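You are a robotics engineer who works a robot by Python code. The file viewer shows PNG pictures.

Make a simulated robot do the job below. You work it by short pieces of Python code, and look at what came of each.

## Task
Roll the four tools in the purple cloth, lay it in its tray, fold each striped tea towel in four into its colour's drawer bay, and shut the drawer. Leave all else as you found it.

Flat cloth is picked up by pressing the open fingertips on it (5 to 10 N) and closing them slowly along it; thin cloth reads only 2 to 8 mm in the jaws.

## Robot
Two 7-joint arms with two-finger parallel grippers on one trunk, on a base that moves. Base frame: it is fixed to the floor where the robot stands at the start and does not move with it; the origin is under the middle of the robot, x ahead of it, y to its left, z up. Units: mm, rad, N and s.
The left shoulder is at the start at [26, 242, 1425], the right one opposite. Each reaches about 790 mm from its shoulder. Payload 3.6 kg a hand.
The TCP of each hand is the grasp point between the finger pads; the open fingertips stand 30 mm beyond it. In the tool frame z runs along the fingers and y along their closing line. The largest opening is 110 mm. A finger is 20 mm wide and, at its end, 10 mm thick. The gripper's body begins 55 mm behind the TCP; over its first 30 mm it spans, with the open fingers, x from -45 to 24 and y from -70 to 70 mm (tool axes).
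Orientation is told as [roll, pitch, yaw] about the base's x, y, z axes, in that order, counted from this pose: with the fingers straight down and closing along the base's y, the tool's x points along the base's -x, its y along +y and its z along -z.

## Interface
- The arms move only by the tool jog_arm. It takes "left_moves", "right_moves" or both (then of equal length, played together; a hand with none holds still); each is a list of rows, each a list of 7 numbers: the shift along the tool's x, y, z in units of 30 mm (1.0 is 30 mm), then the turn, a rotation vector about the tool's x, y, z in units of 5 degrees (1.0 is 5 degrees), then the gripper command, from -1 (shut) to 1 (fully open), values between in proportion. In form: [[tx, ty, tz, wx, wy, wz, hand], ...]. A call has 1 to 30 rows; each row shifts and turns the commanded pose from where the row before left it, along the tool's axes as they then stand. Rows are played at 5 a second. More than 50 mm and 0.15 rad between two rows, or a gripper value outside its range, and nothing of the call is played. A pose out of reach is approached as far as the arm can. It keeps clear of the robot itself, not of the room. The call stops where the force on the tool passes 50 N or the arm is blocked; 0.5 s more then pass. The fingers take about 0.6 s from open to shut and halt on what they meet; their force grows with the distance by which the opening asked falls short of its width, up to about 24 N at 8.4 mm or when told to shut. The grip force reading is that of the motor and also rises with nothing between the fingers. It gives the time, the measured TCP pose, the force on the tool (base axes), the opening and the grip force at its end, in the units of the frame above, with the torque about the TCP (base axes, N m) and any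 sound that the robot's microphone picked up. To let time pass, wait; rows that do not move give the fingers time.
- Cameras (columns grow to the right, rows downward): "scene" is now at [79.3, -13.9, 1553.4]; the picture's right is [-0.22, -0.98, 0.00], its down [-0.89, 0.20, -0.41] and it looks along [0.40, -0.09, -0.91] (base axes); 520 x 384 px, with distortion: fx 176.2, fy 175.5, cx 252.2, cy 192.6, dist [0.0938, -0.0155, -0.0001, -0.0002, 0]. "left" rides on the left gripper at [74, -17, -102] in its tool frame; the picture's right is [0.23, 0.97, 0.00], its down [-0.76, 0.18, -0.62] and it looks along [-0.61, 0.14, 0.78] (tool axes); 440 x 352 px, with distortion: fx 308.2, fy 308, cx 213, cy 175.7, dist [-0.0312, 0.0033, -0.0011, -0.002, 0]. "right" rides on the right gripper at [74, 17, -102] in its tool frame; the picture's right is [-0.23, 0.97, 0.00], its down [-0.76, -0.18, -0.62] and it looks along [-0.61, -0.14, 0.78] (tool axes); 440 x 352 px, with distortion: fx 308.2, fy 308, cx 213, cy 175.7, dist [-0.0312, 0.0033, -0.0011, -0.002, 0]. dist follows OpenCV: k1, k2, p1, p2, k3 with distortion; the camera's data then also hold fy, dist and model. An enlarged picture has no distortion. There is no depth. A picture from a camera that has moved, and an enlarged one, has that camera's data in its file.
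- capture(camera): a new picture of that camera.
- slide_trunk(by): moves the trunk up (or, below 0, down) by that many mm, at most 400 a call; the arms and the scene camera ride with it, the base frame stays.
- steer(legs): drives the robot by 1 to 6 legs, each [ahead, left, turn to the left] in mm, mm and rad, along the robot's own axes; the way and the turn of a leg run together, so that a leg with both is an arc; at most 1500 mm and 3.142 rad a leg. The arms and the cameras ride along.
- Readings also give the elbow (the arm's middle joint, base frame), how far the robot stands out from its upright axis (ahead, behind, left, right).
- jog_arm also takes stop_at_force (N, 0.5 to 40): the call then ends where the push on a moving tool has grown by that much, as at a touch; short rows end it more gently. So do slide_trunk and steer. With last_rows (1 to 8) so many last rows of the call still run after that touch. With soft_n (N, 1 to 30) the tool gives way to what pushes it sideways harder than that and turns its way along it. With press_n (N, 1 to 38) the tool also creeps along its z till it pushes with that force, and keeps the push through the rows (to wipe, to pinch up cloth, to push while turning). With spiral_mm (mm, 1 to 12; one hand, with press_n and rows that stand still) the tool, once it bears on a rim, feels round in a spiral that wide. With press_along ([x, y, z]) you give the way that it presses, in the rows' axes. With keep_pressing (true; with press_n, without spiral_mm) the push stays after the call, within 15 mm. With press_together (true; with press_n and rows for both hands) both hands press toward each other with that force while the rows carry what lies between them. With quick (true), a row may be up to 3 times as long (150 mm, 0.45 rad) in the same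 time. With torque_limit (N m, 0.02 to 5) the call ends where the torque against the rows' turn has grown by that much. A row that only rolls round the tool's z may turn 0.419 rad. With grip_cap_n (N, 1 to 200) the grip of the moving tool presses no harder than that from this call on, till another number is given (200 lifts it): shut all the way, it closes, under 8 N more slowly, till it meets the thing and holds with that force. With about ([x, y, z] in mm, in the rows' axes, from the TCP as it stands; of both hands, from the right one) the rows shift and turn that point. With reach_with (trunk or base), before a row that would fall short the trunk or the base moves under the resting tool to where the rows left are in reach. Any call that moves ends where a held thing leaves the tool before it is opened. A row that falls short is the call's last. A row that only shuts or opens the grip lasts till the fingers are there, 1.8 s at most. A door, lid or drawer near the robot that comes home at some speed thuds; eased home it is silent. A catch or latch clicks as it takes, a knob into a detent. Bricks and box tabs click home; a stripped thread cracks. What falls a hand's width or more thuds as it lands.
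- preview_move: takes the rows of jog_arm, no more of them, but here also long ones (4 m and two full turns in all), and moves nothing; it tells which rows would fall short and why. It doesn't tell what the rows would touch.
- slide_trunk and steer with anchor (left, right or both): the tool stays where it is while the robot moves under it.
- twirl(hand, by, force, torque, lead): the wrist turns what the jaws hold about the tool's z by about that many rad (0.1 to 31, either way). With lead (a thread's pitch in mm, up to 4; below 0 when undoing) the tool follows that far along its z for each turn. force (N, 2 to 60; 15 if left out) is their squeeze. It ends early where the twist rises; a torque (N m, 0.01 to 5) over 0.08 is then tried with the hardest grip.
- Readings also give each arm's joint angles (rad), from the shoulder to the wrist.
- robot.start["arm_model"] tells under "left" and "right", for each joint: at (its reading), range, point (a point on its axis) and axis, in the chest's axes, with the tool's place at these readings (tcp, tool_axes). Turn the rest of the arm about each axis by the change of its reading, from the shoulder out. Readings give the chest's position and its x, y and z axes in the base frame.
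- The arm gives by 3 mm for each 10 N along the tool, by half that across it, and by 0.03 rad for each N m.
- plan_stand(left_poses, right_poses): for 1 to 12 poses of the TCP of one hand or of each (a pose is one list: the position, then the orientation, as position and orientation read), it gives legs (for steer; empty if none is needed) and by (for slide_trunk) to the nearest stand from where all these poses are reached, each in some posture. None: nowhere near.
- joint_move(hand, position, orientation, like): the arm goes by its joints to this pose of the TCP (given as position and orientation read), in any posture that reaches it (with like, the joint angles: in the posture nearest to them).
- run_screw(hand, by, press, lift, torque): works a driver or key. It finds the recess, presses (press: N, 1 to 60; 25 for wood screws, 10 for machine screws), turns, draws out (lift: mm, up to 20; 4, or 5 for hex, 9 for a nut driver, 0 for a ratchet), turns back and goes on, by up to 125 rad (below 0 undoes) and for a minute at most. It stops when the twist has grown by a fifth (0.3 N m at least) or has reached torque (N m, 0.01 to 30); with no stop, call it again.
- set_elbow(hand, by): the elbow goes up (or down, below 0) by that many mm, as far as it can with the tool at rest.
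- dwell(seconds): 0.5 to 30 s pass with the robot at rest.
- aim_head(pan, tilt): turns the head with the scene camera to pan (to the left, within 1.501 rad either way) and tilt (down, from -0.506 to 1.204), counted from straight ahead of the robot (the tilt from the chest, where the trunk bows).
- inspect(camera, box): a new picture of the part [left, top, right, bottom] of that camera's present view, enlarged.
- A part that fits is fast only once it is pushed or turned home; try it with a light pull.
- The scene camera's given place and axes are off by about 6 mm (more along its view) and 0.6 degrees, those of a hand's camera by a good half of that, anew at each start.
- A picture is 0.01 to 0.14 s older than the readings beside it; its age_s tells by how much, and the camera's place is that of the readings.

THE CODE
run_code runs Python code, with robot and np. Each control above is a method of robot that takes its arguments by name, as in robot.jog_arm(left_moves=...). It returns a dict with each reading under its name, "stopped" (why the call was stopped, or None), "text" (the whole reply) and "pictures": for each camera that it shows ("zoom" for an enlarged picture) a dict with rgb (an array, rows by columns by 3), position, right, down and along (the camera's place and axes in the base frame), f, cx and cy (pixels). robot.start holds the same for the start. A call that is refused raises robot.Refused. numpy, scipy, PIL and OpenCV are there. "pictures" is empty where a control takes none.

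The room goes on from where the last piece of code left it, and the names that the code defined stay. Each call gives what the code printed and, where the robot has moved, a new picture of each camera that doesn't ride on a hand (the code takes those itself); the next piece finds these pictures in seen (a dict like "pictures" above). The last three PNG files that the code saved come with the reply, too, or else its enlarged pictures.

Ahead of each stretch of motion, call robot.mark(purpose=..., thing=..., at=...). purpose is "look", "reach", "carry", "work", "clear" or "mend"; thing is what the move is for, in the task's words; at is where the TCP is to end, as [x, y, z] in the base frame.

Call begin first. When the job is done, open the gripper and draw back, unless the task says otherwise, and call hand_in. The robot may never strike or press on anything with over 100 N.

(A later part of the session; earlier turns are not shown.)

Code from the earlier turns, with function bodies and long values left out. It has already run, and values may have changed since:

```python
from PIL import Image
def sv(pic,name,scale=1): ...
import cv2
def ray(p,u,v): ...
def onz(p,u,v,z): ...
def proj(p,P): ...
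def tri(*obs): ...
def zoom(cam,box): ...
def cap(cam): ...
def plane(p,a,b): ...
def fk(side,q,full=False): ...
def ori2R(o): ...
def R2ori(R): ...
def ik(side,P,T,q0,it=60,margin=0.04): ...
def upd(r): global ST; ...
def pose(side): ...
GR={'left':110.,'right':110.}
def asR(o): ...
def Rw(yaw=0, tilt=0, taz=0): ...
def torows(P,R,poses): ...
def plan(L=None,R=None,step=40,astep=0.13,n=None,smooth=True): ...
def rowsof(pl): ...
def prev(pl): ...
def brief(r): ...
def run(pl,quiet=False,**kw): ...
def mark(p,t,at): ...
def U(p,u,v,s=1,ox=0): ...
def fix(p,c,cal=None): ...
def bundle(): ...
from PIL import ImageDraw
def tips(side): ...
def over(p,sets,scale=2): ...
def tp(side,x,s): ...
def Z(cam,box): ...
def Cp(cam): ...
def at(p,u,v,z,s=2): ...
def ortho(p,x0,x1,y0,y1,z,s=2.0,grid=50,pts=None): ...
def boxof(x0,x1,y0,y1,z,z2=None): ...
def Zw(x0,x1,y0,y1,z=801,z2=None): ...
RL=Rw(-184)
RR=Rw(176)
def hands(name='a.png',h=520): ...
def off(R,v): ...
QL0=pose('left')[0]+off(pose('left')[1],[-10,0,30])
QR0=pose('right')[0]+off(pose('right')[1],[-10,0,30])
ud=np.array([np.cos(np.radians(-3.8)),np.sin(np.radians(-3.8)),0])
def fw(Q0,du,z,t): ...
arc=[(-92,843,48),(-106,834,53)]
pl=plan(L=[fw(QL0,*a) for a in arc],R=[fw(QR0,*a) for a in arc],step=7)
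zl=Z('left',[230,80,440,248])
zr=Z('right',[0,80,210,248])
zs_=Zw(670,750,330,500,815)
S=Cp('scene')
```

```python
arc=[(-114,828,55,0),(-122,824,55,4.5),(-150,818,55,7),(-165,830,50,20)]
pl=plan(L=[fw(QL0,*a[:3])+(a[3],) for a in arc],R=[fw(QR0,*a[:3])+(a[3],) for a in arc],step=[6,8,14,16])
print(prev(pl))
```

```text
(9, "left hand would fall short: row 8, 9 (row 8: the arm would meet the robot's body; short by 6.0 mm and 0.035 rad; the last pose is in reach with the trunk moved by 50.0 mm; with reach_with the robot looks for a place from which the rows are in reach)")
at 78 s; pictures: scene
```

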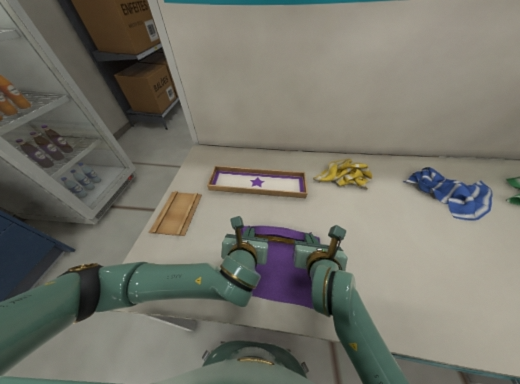

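```python
arc=[(-114,828,54,0),(-122,824,53,4.5),(-146,818,47,7),(-160,832,35,20)]
pl=plan(L=[fw(QL0,*a[:3])+(a[3],) for a in arc],R=[fw(QR0,*a[:3])+(a[3],) for a in arc],step=[6,8,14,16])
t=prev(pl);print(t)
if 'short' not in t[1]:
    r=run(pl)
    hands();zs_=Zw(620,780,260,570,810);sv(zs_,'b.png',2)
```

```text
(8, 'every row is in reach')
left [633.1 509.7 862.2] [  0.1  35.3 176. ] F [-0.1  0.   0.6] open 19.9 gf 0.1 elb [469.6 788.9 930.6] q [0.54, 0.33, -1.21, 2.18, 0.71, -2.22, -1.19]
right [621.8 331.1 862.6] [  0.1  35.  176.4] F [-0.3  0.3  0.4] open 19.7 gf 0.1 elb [282.5 214.9 894.1] q [-0.1, 0.11, -0.51, 2.37, 2.19, 1.92, -0.14]
t 80.1 stopped None ["left joints allow a turn about the tool's z of: [2.967, -2.094]", "right joints allow a turn about the tool's z of: [0.349, -4.363]"] chest [314.0, 473.9, 1207.9]
at 80 s; pictures: scene, a.png, b.png
```

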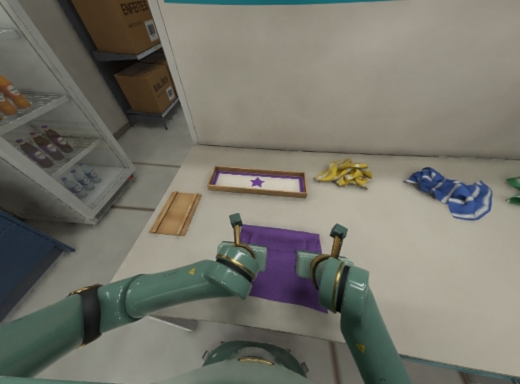

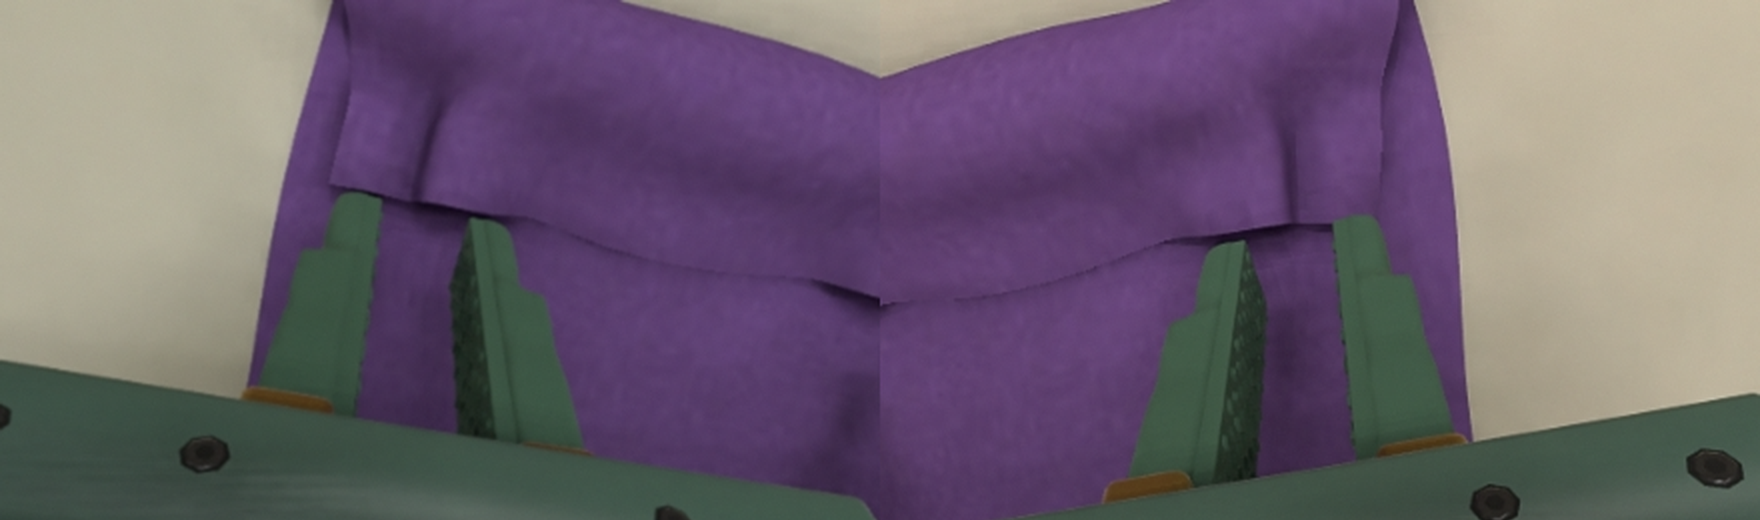

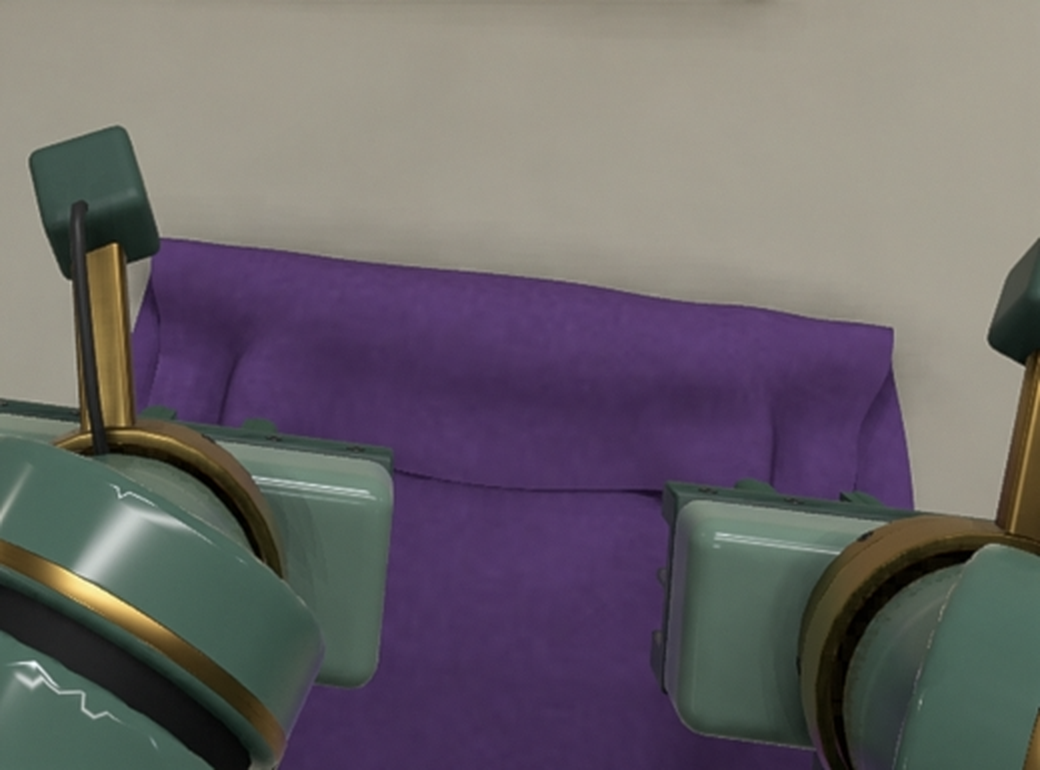

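```python
print('edge',at(zs_,520,488,803),'back',at(zs_,520,277,815),at(zs_,520,277,824),'corners',at(zs_,160,238,803),at(zs_,893,327,803),'foot',at(zs_,520,415,803),at(zs_,520,375,813))
l=Cp('left');rr=Cp('right')
def boost(im,g=1.0):
    a=np.asarray(im).astype(np.float32).mean(2);a=cv2.GaussianBlur(a,(0,0),2)
    lo,hi=np.percentile(a,[3,60]);return Image.fromarray(np.clip((a-lo)/(hi-lo)*230,0,255).astype(np.uint8))
o=ortho(zs_,620,760,270,560,812,3.5,grid=None)
a=np.asarray(o).astype(np.float32);g=cv2.GaussianBlur(a[...,2],(0,0),2);g=np.clip((g-70)/(125-70)*255,0,255).astype(np.uint8)
im=Image.fromarray(g).convert('RGB');d=ImageDraw.Draw(im)
for x in range(620,761,20): d.line([0,(760-x)*3.5,25,(760-x)*3.5],fill='red');d.text((28,(760-x)*3.5-5),str(x),fill='red')
for y in range(300,551,50): d.line([(560-y)*3.5,0,(560-y)*3.5,15],fill='red');d.text(((560-y)*3.5,16),str(y),fill='red')
im.save('a.png')
```

```text
edge [657.2 409.2 803. ] back [727.3 408.  815. ] [722.2 409.1 824. ] corners [742.2 534.5 803. ] [722.6 279.2 803. ] foot [682.4 408.3 803. ] [691.8 409.  813. ]
at 80 s; pictures: a.png
```

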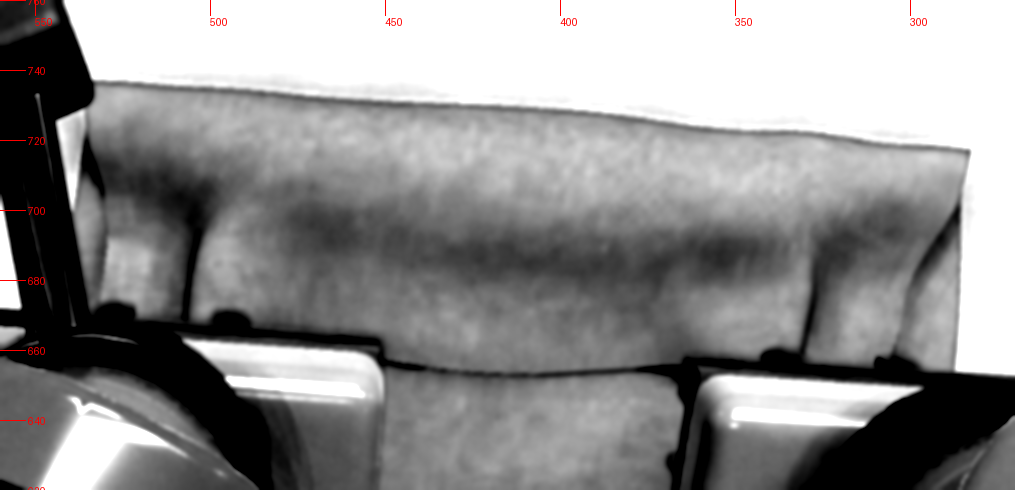

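```python
print(prev(plan(L=[((560,530,860),RL,32),((541,533,831),RL,32)],R=[((545,328,860),RR,32),((527,327,831),RR,32)])))
def TC(c,R,d=30): return np.array(c,float)-R@np.array([0,0,d])
for t0 in (0,-20,-35):
    Ra=Rw(86,t0,-4);Rb=Rw(86,58,-4)
    print(t0,prev(plan(L=[((640,680,900),Rw(-184,20,-4)),(None,),(None,),(None,)],R=[((660,380,900),Rw(120,10,-4),70),(TC((704,412,850),Ra),Ra),(TC((704,412,806),Ra),Ra),(TC((690,412,825),Rb),Rb)])))
```

```text
(6, 'every row is in reach')
0 (24, "right hand would fall short: row 7, 8, 9, 10, 11, 12, 13, 14, 22, 23, 24 (row 7: the arm would meet the robot's body; short by 7.0 mm and 0.105 rad; another posture of the arm reaches the last pose; with reach_with the robot looks for a place from which the rows are in reach)")
-20 (29, "right hand would fall short: row 7, 8, 9, 10, 11, 12, 13, 14, 15, 16, 23, 24, 25, 26, 27, 28, 29 (row 7: the arm would meet the robot's body; short by 7.0 mm and 0.105 rad; another posture of the arm reaches the last pose; with reach_with the robot looks for a place from which the rows are in reach)")
-35 (32, "right hand would fall short: row 7, 8, 9, 10, 11, 12, 13, 14, 15, 16, 17, 18, 19, 20, 21, 22, 23 (row 7: the arm would meet the robot's body; short by 7.0 mm and 0.105 rad; another posture of the arm reaches the last pose; with reach_with the robot looks for a place from which the rows are in reach)")
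at 80 s; pictures: scene
```

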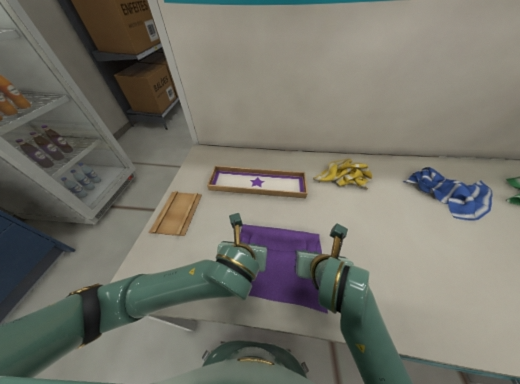

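```python
mark('reach','the near edge of the purple cloth',[541,532,831])
r=run(plan(L=[((565,528,862),Rw(176,6,-4),32),((541,532,840),RL,32)],R=[((552,328,862),Rw(176,6,-4),32),((528,328,840),RR,32)],step=[25,12]))
def marks(name='a.png',z=801,h=520):
    l=Cp('left');rr=Cp('right')
    a=over(l,[(l,[[p[0],p[1],z] for p in tips('left')],'yellow')]);b=over(rr,[(rr,[[p[0],p[1],z] for p in tips('right')],'yellow')])
    Image.fromarray(np.hstack([np.array(a)[:h],np.array(b)[:h]])).save(name);return l,rr
l,rr=marks()
sv(Zw(480,760,260,600),'b.png',2)
```

```text
left [543.  531.1 842.1] [ -0.3  -0.2 176.4] F [ 0.5  1.  -1.1] open 31.9 gf 0.1 elb [471.  795.2 930.9] q [0.55, 0.34, -1.13, 2.2, 1.73, -2.7, -0.69]
right [527.4 327.8 840.7] [  0.1  -0.1 175.8] F [-0.5  0.7 -0.2] open 32.1 gf 0.0 elb [390.7  89.9 931.7] q [0.29, 0.53, -0.84, 2.37, 2.53, 2.69, 0.03]
t 82.7 stopped None ["left joints allow a turn about the tool's z of: [2.269, -3.665]", "right joints allow a turn about the tool's z of: [3.142, -3.316]"] chest [314.0, 474.0, 1207.9]
at 83 s; pictures: scene, a.png, b.png
```

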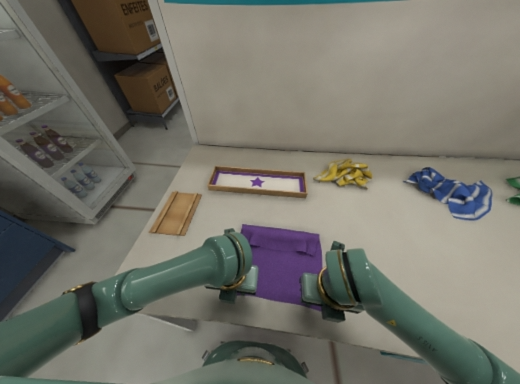

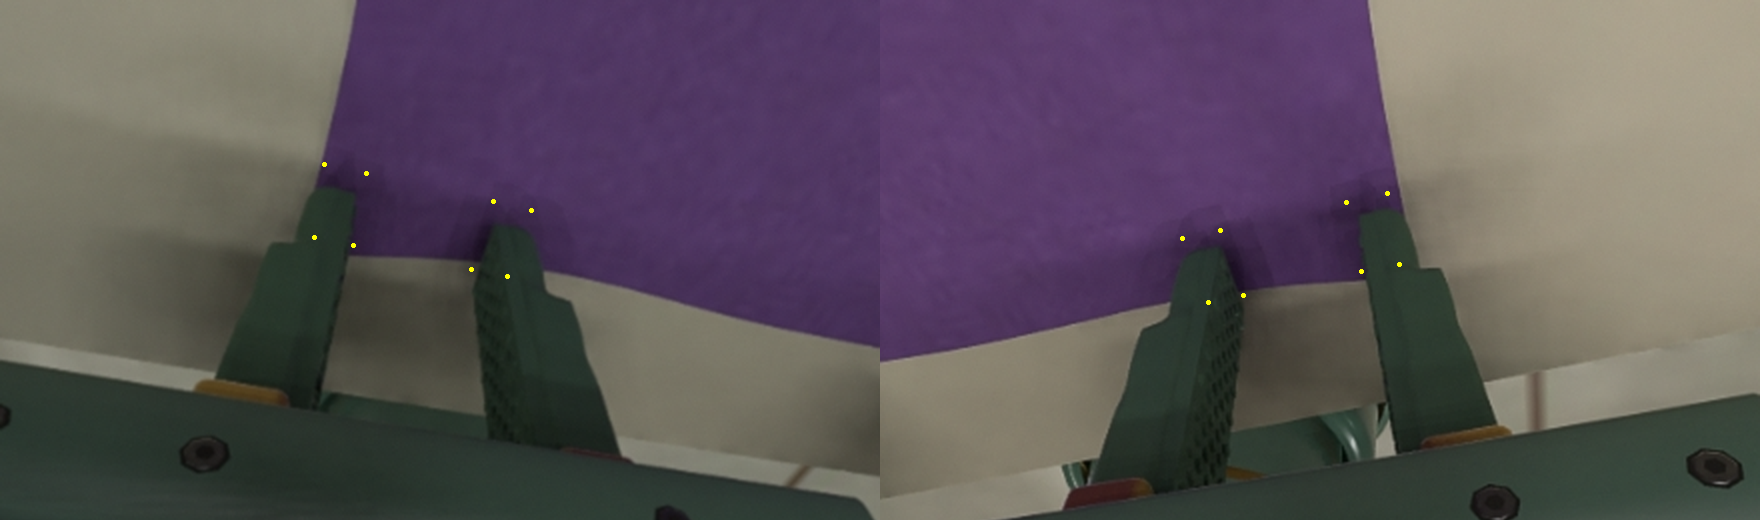

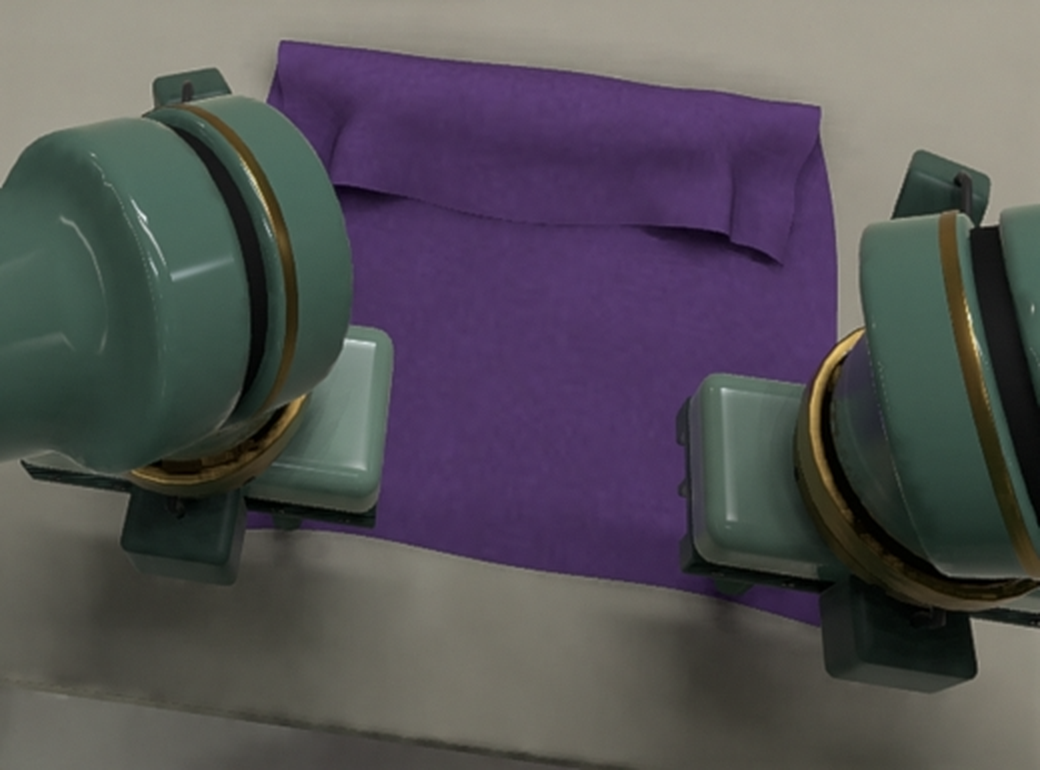

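```python
def pinch(sh,press=7,N=8,settle=3):
    # sh: side -> shift along tool y (mm) during closing
    rows={}
    for s,d in sh.items():
        o=GR[s]
        rows[s+'_moves']=[[0,0,0,0,0,0,o/55-1]]*settle
    upd(robot.jog_arm(**rows,press_n=press))
    for s,d in sh.items():
        o=GR[s]
        rows[s+'_moves']=[[0,(d/N)/30,0,0,0,0,(o*(1-(i+1)/N))/55-1] for i in range(N)]+[[0,0,0,0,0,0,-1]]
    r=upd(robot.jog_arm(**rows,press_n=press));brief(r)
    for s in sh: GR[s]=0
    return r
r=run(plan(L=[((543,530,833),RL)],R=[((528,328,833),RR)],step=4,smooth=False),quiet=True)
r=pinch({'left':15,'right':-15})
hands('a.png')
if min(r['left_opening'],r['right_opening'])>1.2:
    PL0=pose('left')[0];PR0=pose('right')[0]
    def w2(P0,du,z): Q=P0+ud*du;Q[2]=z+30;return (Q,Rw(176))
    arc=[(3,815),(22,852),(70,897),(130,915),(180,898)]
    mark('work','the purple cloth round the tools',w2(PL0,*arc[-1])[0])
    pl=plan(L=[w2(PL0,*a) for a in arc],R=[w2(PR0,*a) for a in arc],step=22)
    t=prev(pl);print(t)
    if 'short' not in t[1]:
        r=run(pl);hands('b.png');sv(Zw(600,800,260,580,801,900),'c.png',2)
```

```text
left [541.4 516.5 831.3] [  0.    0.2 175.8] F [-0.4  0.8  7.6] open 2.1 gf 4.8 elb [479.7 784.4 934.3] q [0.57, 0.32, -1.19, 2.15, 1.61, -2.57, -0.77]
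right [529.6 342.2 831. ] [  0.    0.3 175.8] F [-1.  -1.2  7.2] open 2.1 gf 9.1 elb [388.3 104.7 924.1] q [0.29, 0.48, -0.88, 2.33, 2.48, 2.67, 0.04]
t 86.6 stopped None ["left joints allow a turn about the tool's z of: [2.269, -3.665]", "right joints allow a turn about the tool's z of: [3.316, -3.491]"] chest [313.1, 475.1, 1208.5]
(12, 'every row is in reach')
left [721.5 503.1 926. ] [  0.   -0.3 176. ] F [ 0.1  1.  -0.4] open 1.8 gf 4.0 elb [ 605.1  760.1 1044.5] q [1.12, 0.23, -1.12, 1.66, 1.92, -2.39, -1.08]
right [707.8 330.3 927.3] [ -0.2  -0.2 176.1] F [0.4 0.1 0.4] open 2.1 gf 9.7 elb [ 543.9  124.1 1006.4] q [0.88, 0.42, -0.81, 1.88, 2.85, 2.75, -0.13]
t 89.5 stopped None ["left joints allow a turn about the tool's z of: [2.094, -4.363]", "right joints allow a turn about the tool's z of: [3.142, -2.793]"] chest [313.1, 474.7, 1208.5]
at 90 s; pictures: scene, a.png, b.png, c.png
```

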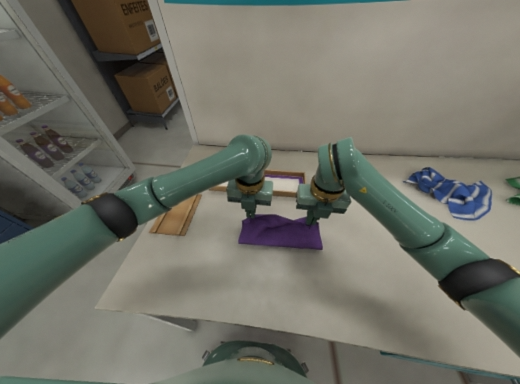

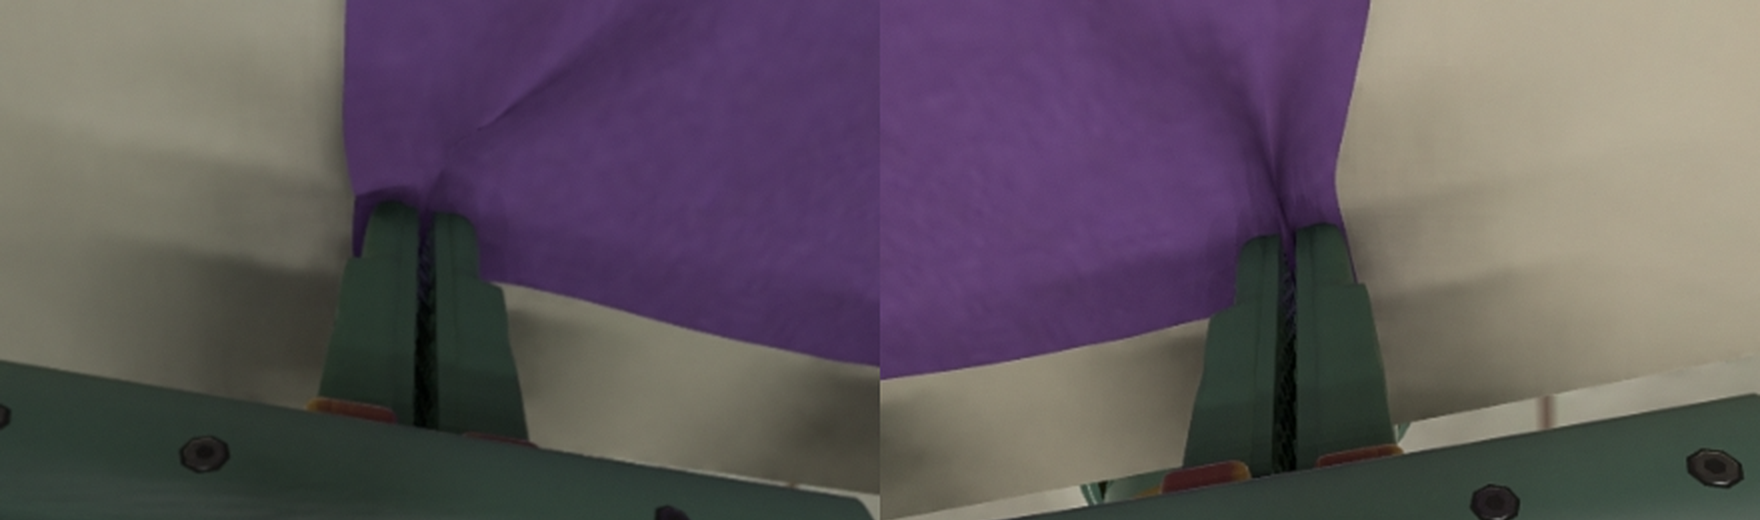

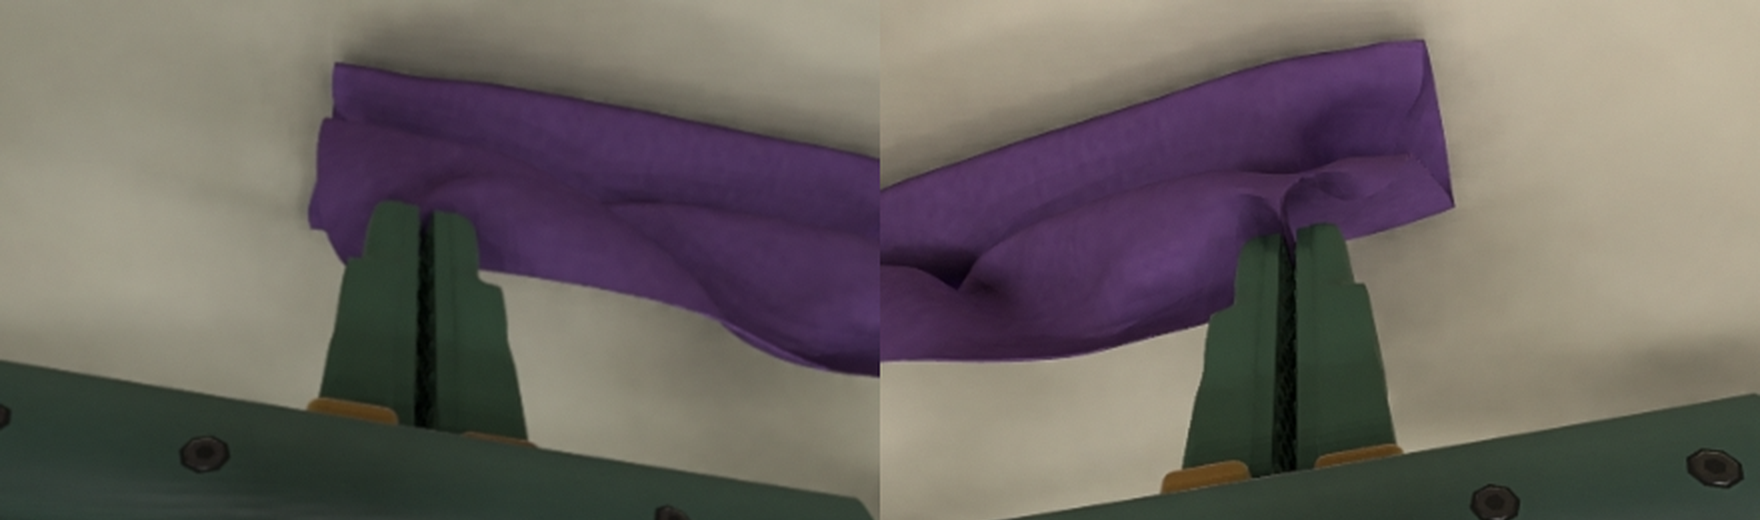

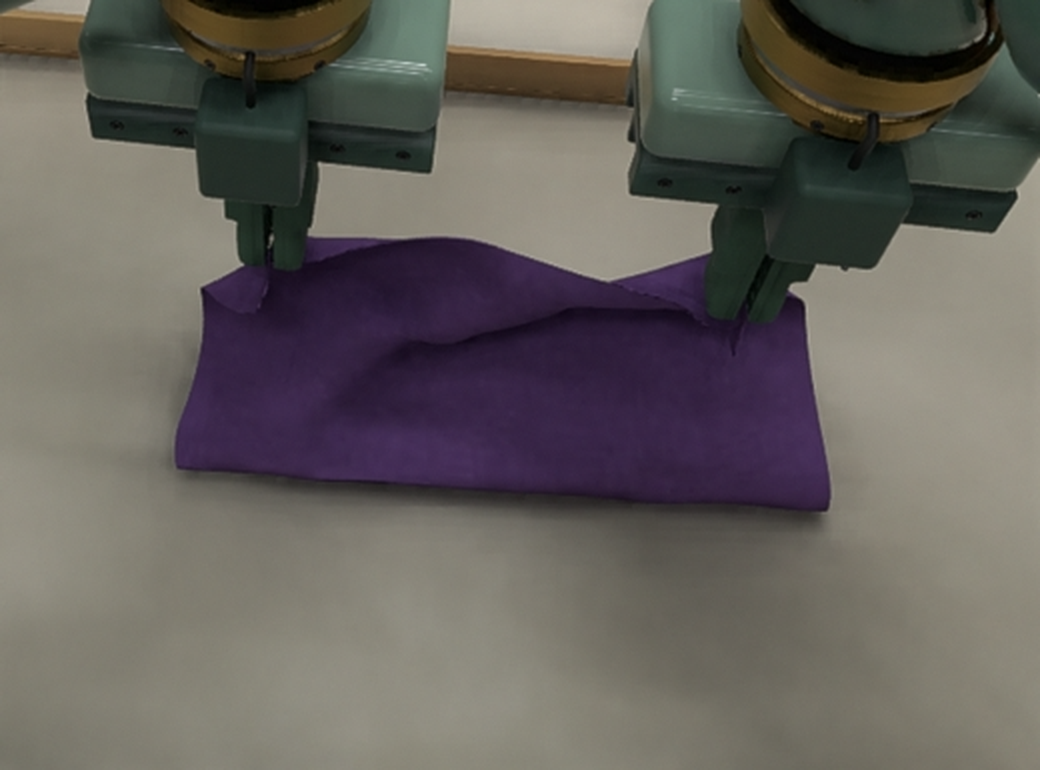

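```python
zs_=Zw(600,800,260,580,801,900);print('near fold',at(zs_,500,488,805),at(zs_,178,467,805),at(zs_,828,510,805))
arc=[(215,878),(243,850)]
mark('work','the purple cloth round the tools',w2(PL0,*arc[-1])[0])
pl=plan(L=[w2(PL0,*a) for a in arc],R=[w2(PR0,*a) for a in arc],step=15)
t=prev(pl);print(t)
if 'short' not in t[1]:
    r=run(pl);hands('b.png');zs_=Zw(620,820,260,580,801,850);sv(zs_,'c.png',2)
```

```text
near fold [670.  410.2 805. ] [670.9 540.1 805. ] [668.9 281.  805. ]
(6, 'every row is in reach')
left [782.6 501.  879.2] [  0.1   0.  176.5] F [ 0.3  0.3 -0.3] open 1.8 gf 4.2 elb [ 597.3  719.7 1029.2] q [1.06, 0.1, -1.0, 1.3, 1.61, -2.23, -1.47]
right [773.6 327.4 877.1] [  0.1   0.2 176.1] F [-0.1 -0.4  0.4] open 2.1 gf 9.4 elb [537.7 181.1 980.7] q [0.81, 0.21, -0.61, 1.53, 2.64, 2.59, -0.37]
t 91.4 stopped None ["left joints allow a turn about the tool's z of: [1.396, -4.363]", "right joints allow a turn about the tool's z of: [3.84, -2.793]"] chest [313.3, 474.6, 1208.0]
at 91 s; pictures: scene, b.png, c.png
```

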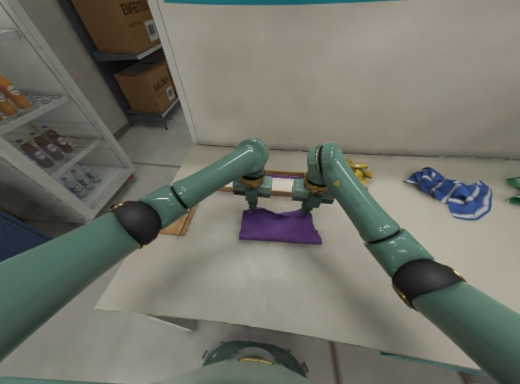

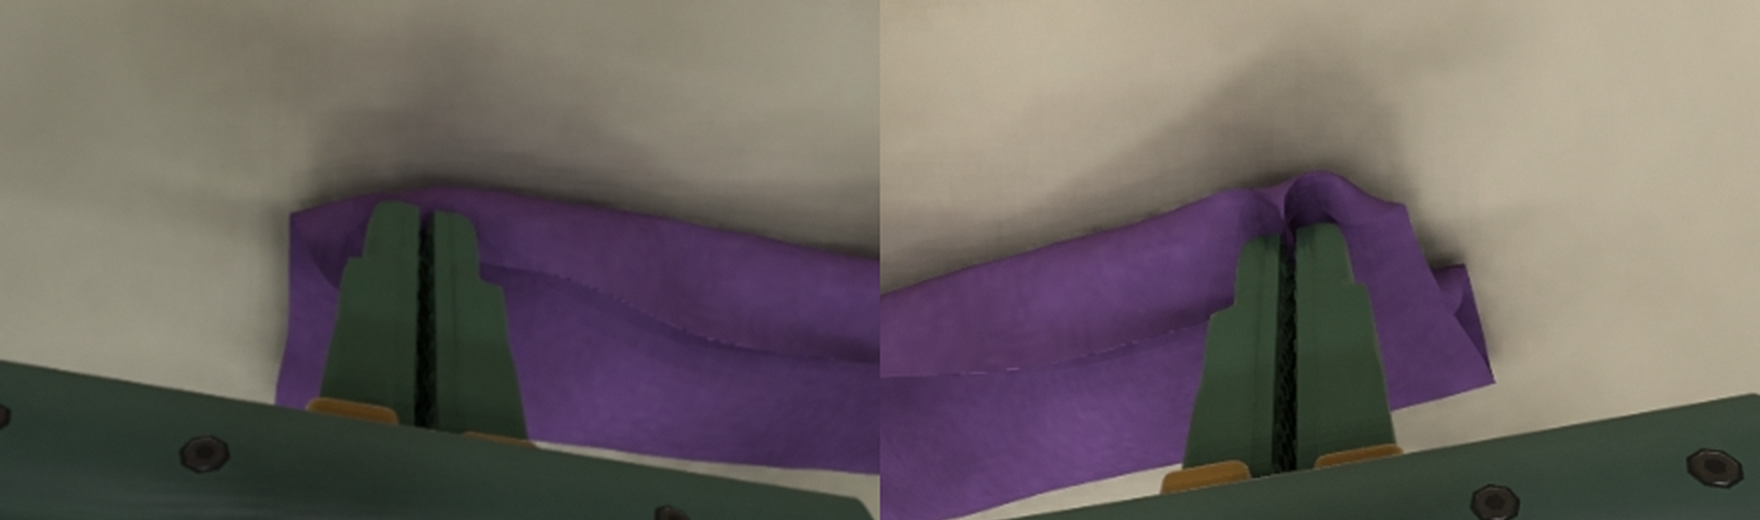

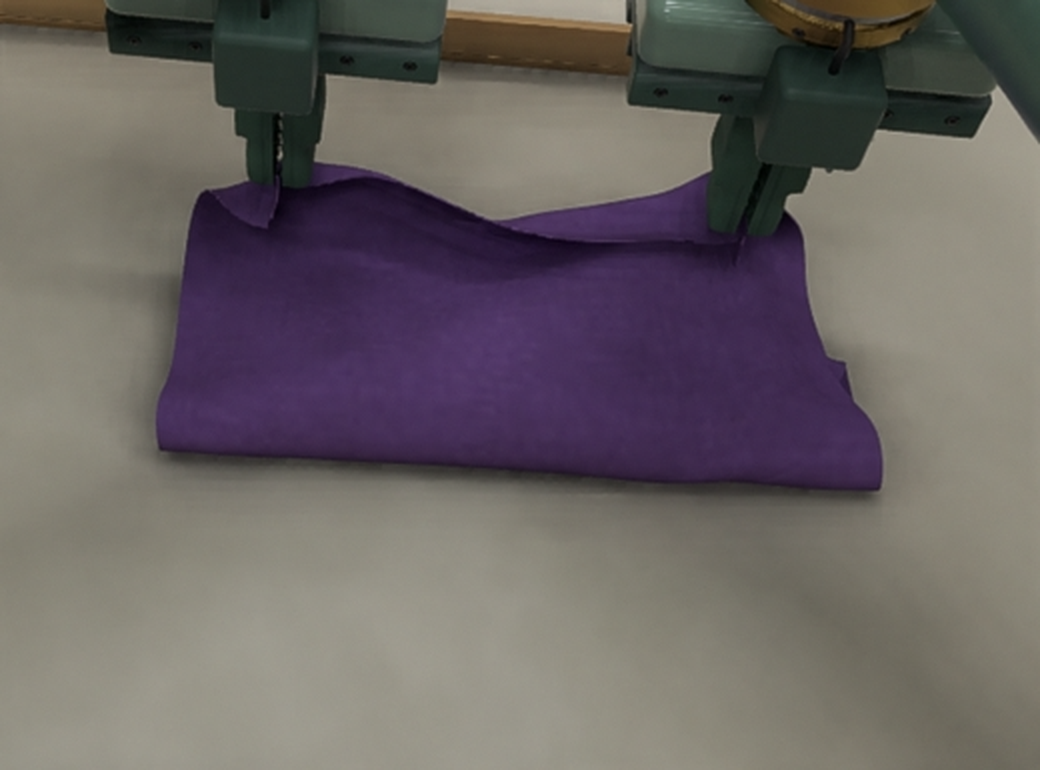

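```python
print('near fold',at(zs_,500,468,805),at(zs_,160,449,805),at(zs_,880,489,805),'old back corner',at(zs_,846,362,806))
```

```text
near fold [684.9 415.8 805. ] [684.7 540.  805. ] [685.2 280.  805. ] old back corner [735.6 283.8 806. ]
at 91 s; pictures: none, as the robot has not moved
```

```python
aL=[(252,830,0),(258,818,0),(266,815,4.5),(290,815,7),(302,835,20)]
aR=[(246,830,0),(250,818,0),(258,815,4.5),(284,815,7),(298,835,20)]
pl=plan(L=[w2(PL0,*a[:2])+(a[2],) for a in aL],R=[w2(PR0,*a[:2])+(a[2],) for a in aR],step=[10,7,8,13,14])
t=prev(pl);print(t)
if 'short' not in t[1]:
    r=run(pl);hands('b.png');zs_=Zw(650,850,260,580,801,830);sv(zs_,'c.png',2)
```

```text
(11, 'every row is in reach')
left [844.5 497.8 864.3] [ -0.2  -0.1 175.8] F [ 1.4 -0.2  0.1] open 20.3 gf 0.2 elb [ 612.7  671.9 1062.7] q [1.17, -0.05, -0.96, 0.84, 1.42, -1.98, -1.84]
right [828.5 320.  867.3] [  0.   -0.3 176.1] F [-0.3  0.   0.1] open 19.5 gf 0.1 elb [564.5 226.2 995.3] q [0.88, 0.05, -0.42, 1.21, 2.55, 2.42, -0.48]
t 94.2 stopped None ["left joints allow a turn about the tool's z of: [1.047, -5.061]", "right joints allow a turn about the tool's z of: [3.84, -2.618]"] chest [313.3, 474.7, 1208.3]
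at 94 s; pictures: scene, b.png, c.png
```

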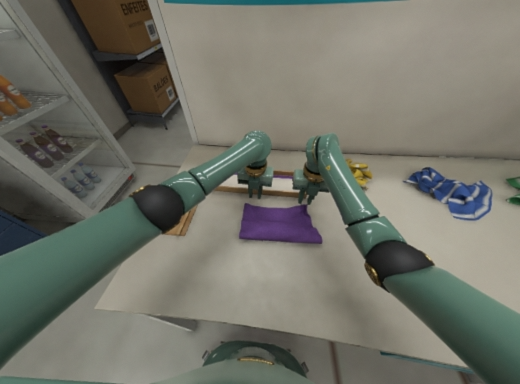

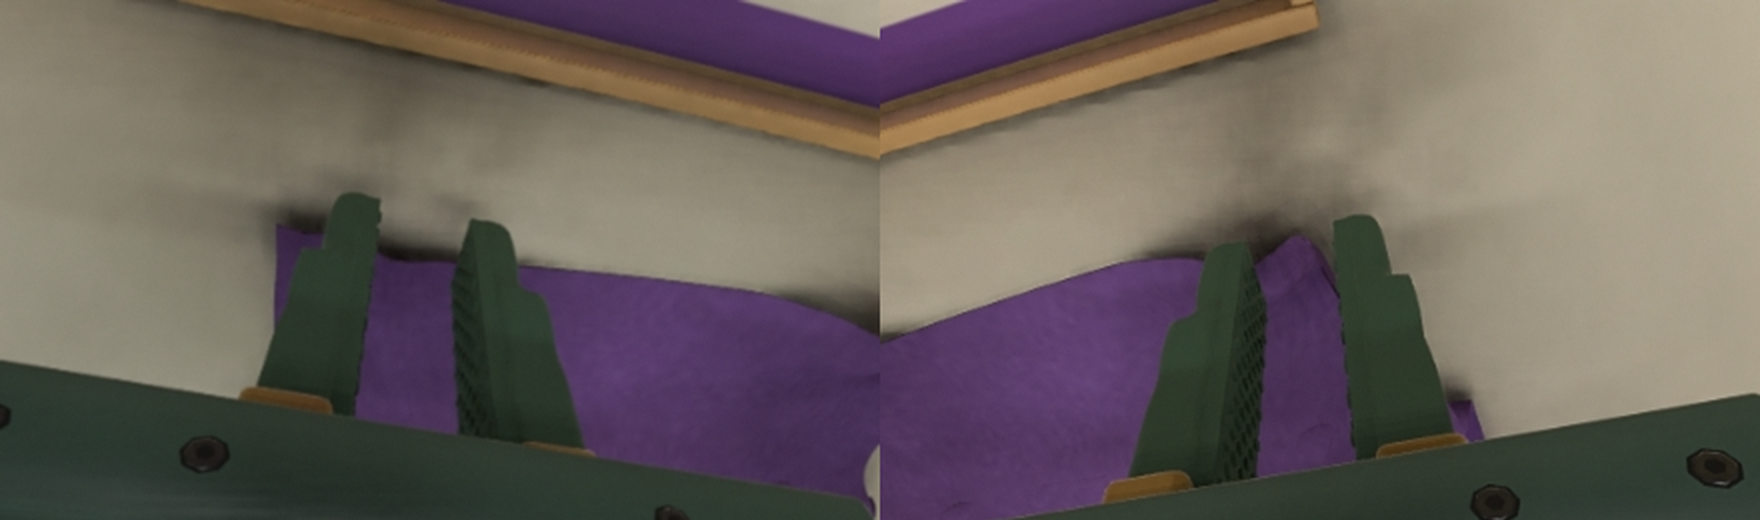

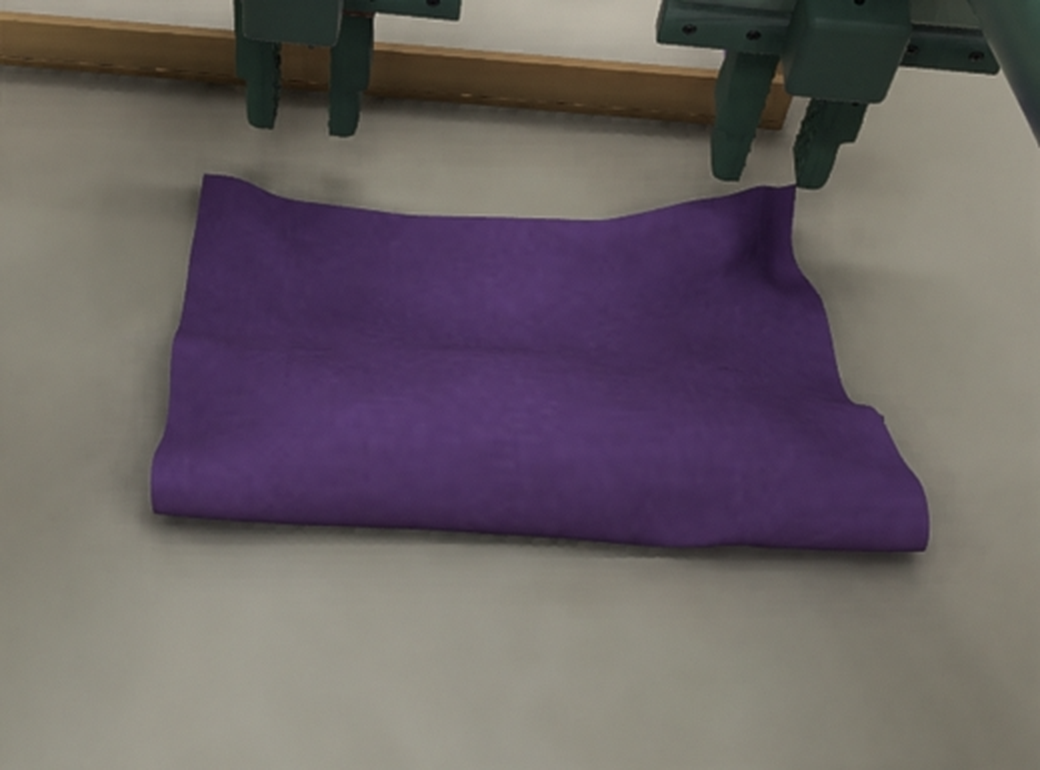

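```python
print('near fold',at(zs_,500,531,805),'crest far',at(zs_,500,352,826),at(zs_,180,338,815),at(zs_,860,405,815),'edge',at(zs_,500,216,802),at(zs_,205,175,803))
mark('reach','the roll',[713,414,834])
pl=plan(L=[((800,480,895),Rw(-160),50),((714,414,885),Rw(-92),76)],R=[((790,260,900),None,30),((680,150,920),None,40)],step=30)
t=prev(pl);print(t)
if 'short' not in t[1]:
    r=run(pl);l=Cp('left');over(l,[(l,[[p[0],p[1],803] for p in tips('left')],'yellow')]).save('b.png');zs_=Zw(650,850,260,580,801,830);sv(zs_,'c.png',2)
```

```text
near fold [687.3 421.1 805. ] crest far [745.1 421.8 826. ] [750.8 536.8 815. ] [737.9 294.6 815. ] edge [822.3 417.9 802. ] [834.9 536.  803. ]
(14, 'every row is in reach')
left [712.5 412.9 886. ] [  0.2  -0.3 -92.1] F [-0.5 -0.3  0.6] open 76.3 gf 0.0 elb [ 588.3  669.4 1020.4] q [1.02, -0.06, -1.11, 1.39, 1.63, -2.31, 0.43]
right [678.  151.6 919.5] [ -0.1   0.1 176. ] F [ 0.  -0.3  0.1] open 39.7 gf 0.1 elb [441.3  33.2 991.9] q [0.51, 0.71, -0.28, 2.02, 2.73, 2.86, -0.67]
t 97.6 stopped None ["left joints allow a turn about the tool's z of: [3.316, -2.618]", "right joints allow a turn about the tool's z of: [3.665, -2.443]"] chest [313.2, 474.7, 1208.5]
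at 98 s; pictures: scene, b.png, c.png
```

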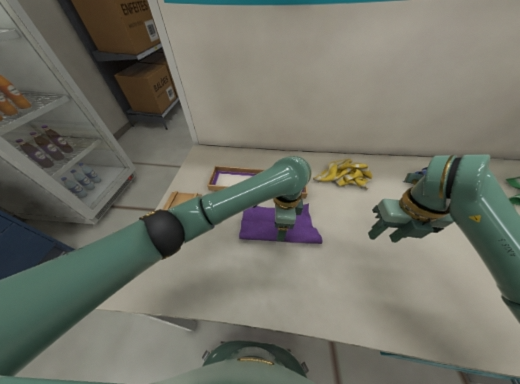

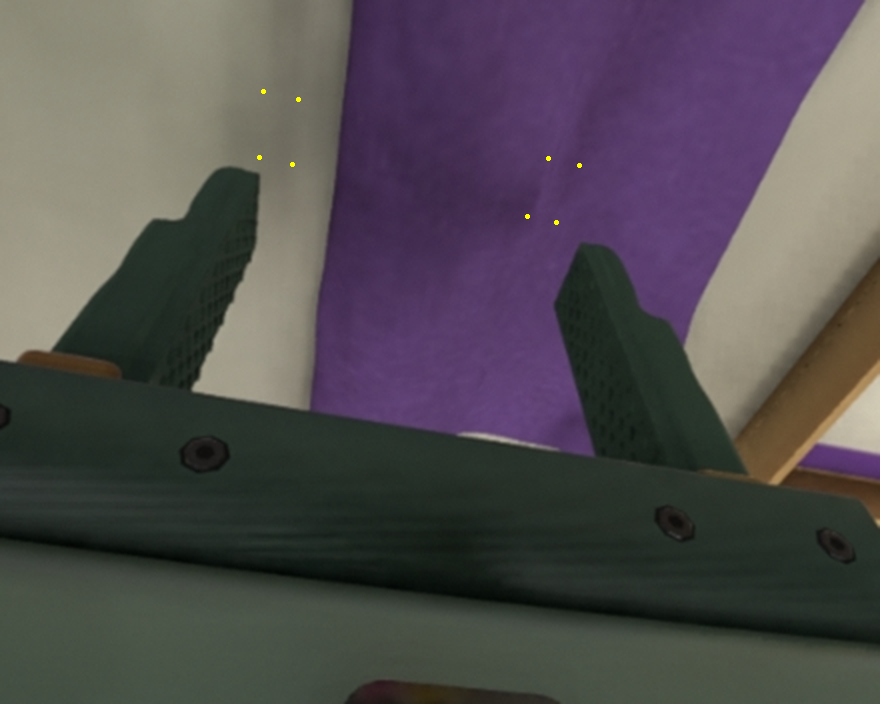

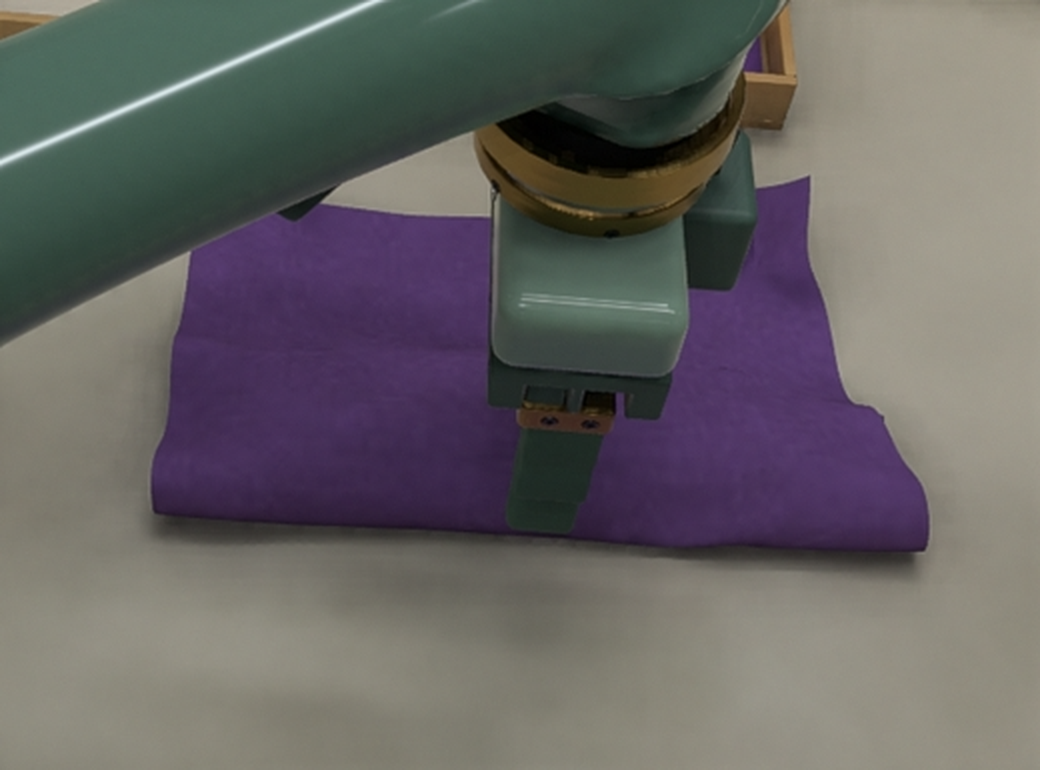

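```python
r=run(plan(L=[((721,415,866),Rw(-92),86)],step=12),quiet=True)
r=run(plan(L=[((721,415,833.5),Rw(-92),86)],step=6,smooth=False),stop_at_force=4)
l=Cp('left');sv(l,'a.png',2)
if not r['stopped']:
    P,Rm=pose('left')
    r=run(plan(L=[(P+[-5,0,0],None,40),(P+[-5.5,0,0],None,15)],n=[7,1],smooth=False))
l=Cp('left');sv(l,'b.png',2);zs_=Zw(650,850,260,580,801,830);sv(zs_,'c.png',2)
```

```text
left [722.4 414.4 834.1] [  0.   -0.2 -92.1] F [-0.2  0.9 -0.3] open 86.4 gf 0.0 elb [ 572.9  663.5 1004.2] q [0.96, -0.07, -1.11, 1.26, 1.43, -2.12, 0.22]
right [678.  151.6 919.5] [  0.1   0.1 176. ] F [0.6 0.4 0.3] open 39.7 gf 0.0 elb [441.3  33.2 991.9] q [0.51, 0.71, -0.29, 2.02, 2.73, 2.86, -0.67]
t 100.1 stopped None ["left joints allow a turn about the tool's z of: [3.142, -2.793]"] chest [313.1, 474.6, 1208.5]
left [716.2 415.9 836. ] [  0.   -0.3 -92.2] F [-1.6 -0.7  1.3] open 39.2 gf 23.9 elb [ 572.1  666.7 1005.3] q [0.95, -0.07, -1.12, 1.29, 1.44, -2.14, 0.24]
right [677.8 151.6 919.5] [  0.1   0.1 176. ] F [-0.2 -0.3 -1. ] open 39.7 gf 0.0 elb [441.3  33.2 991.9] q [0.51, 0.71, -0.29, 2.02, 2.73, 2.86, -0.67]
t 102.9 stopped None ["left joints allow a turn about the tool's z of: [3.142, -2.793]"] chest [312.8, 474.6, 1208.5]
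at 104 s; pictures: scene, a.png, b.png, c.png
```

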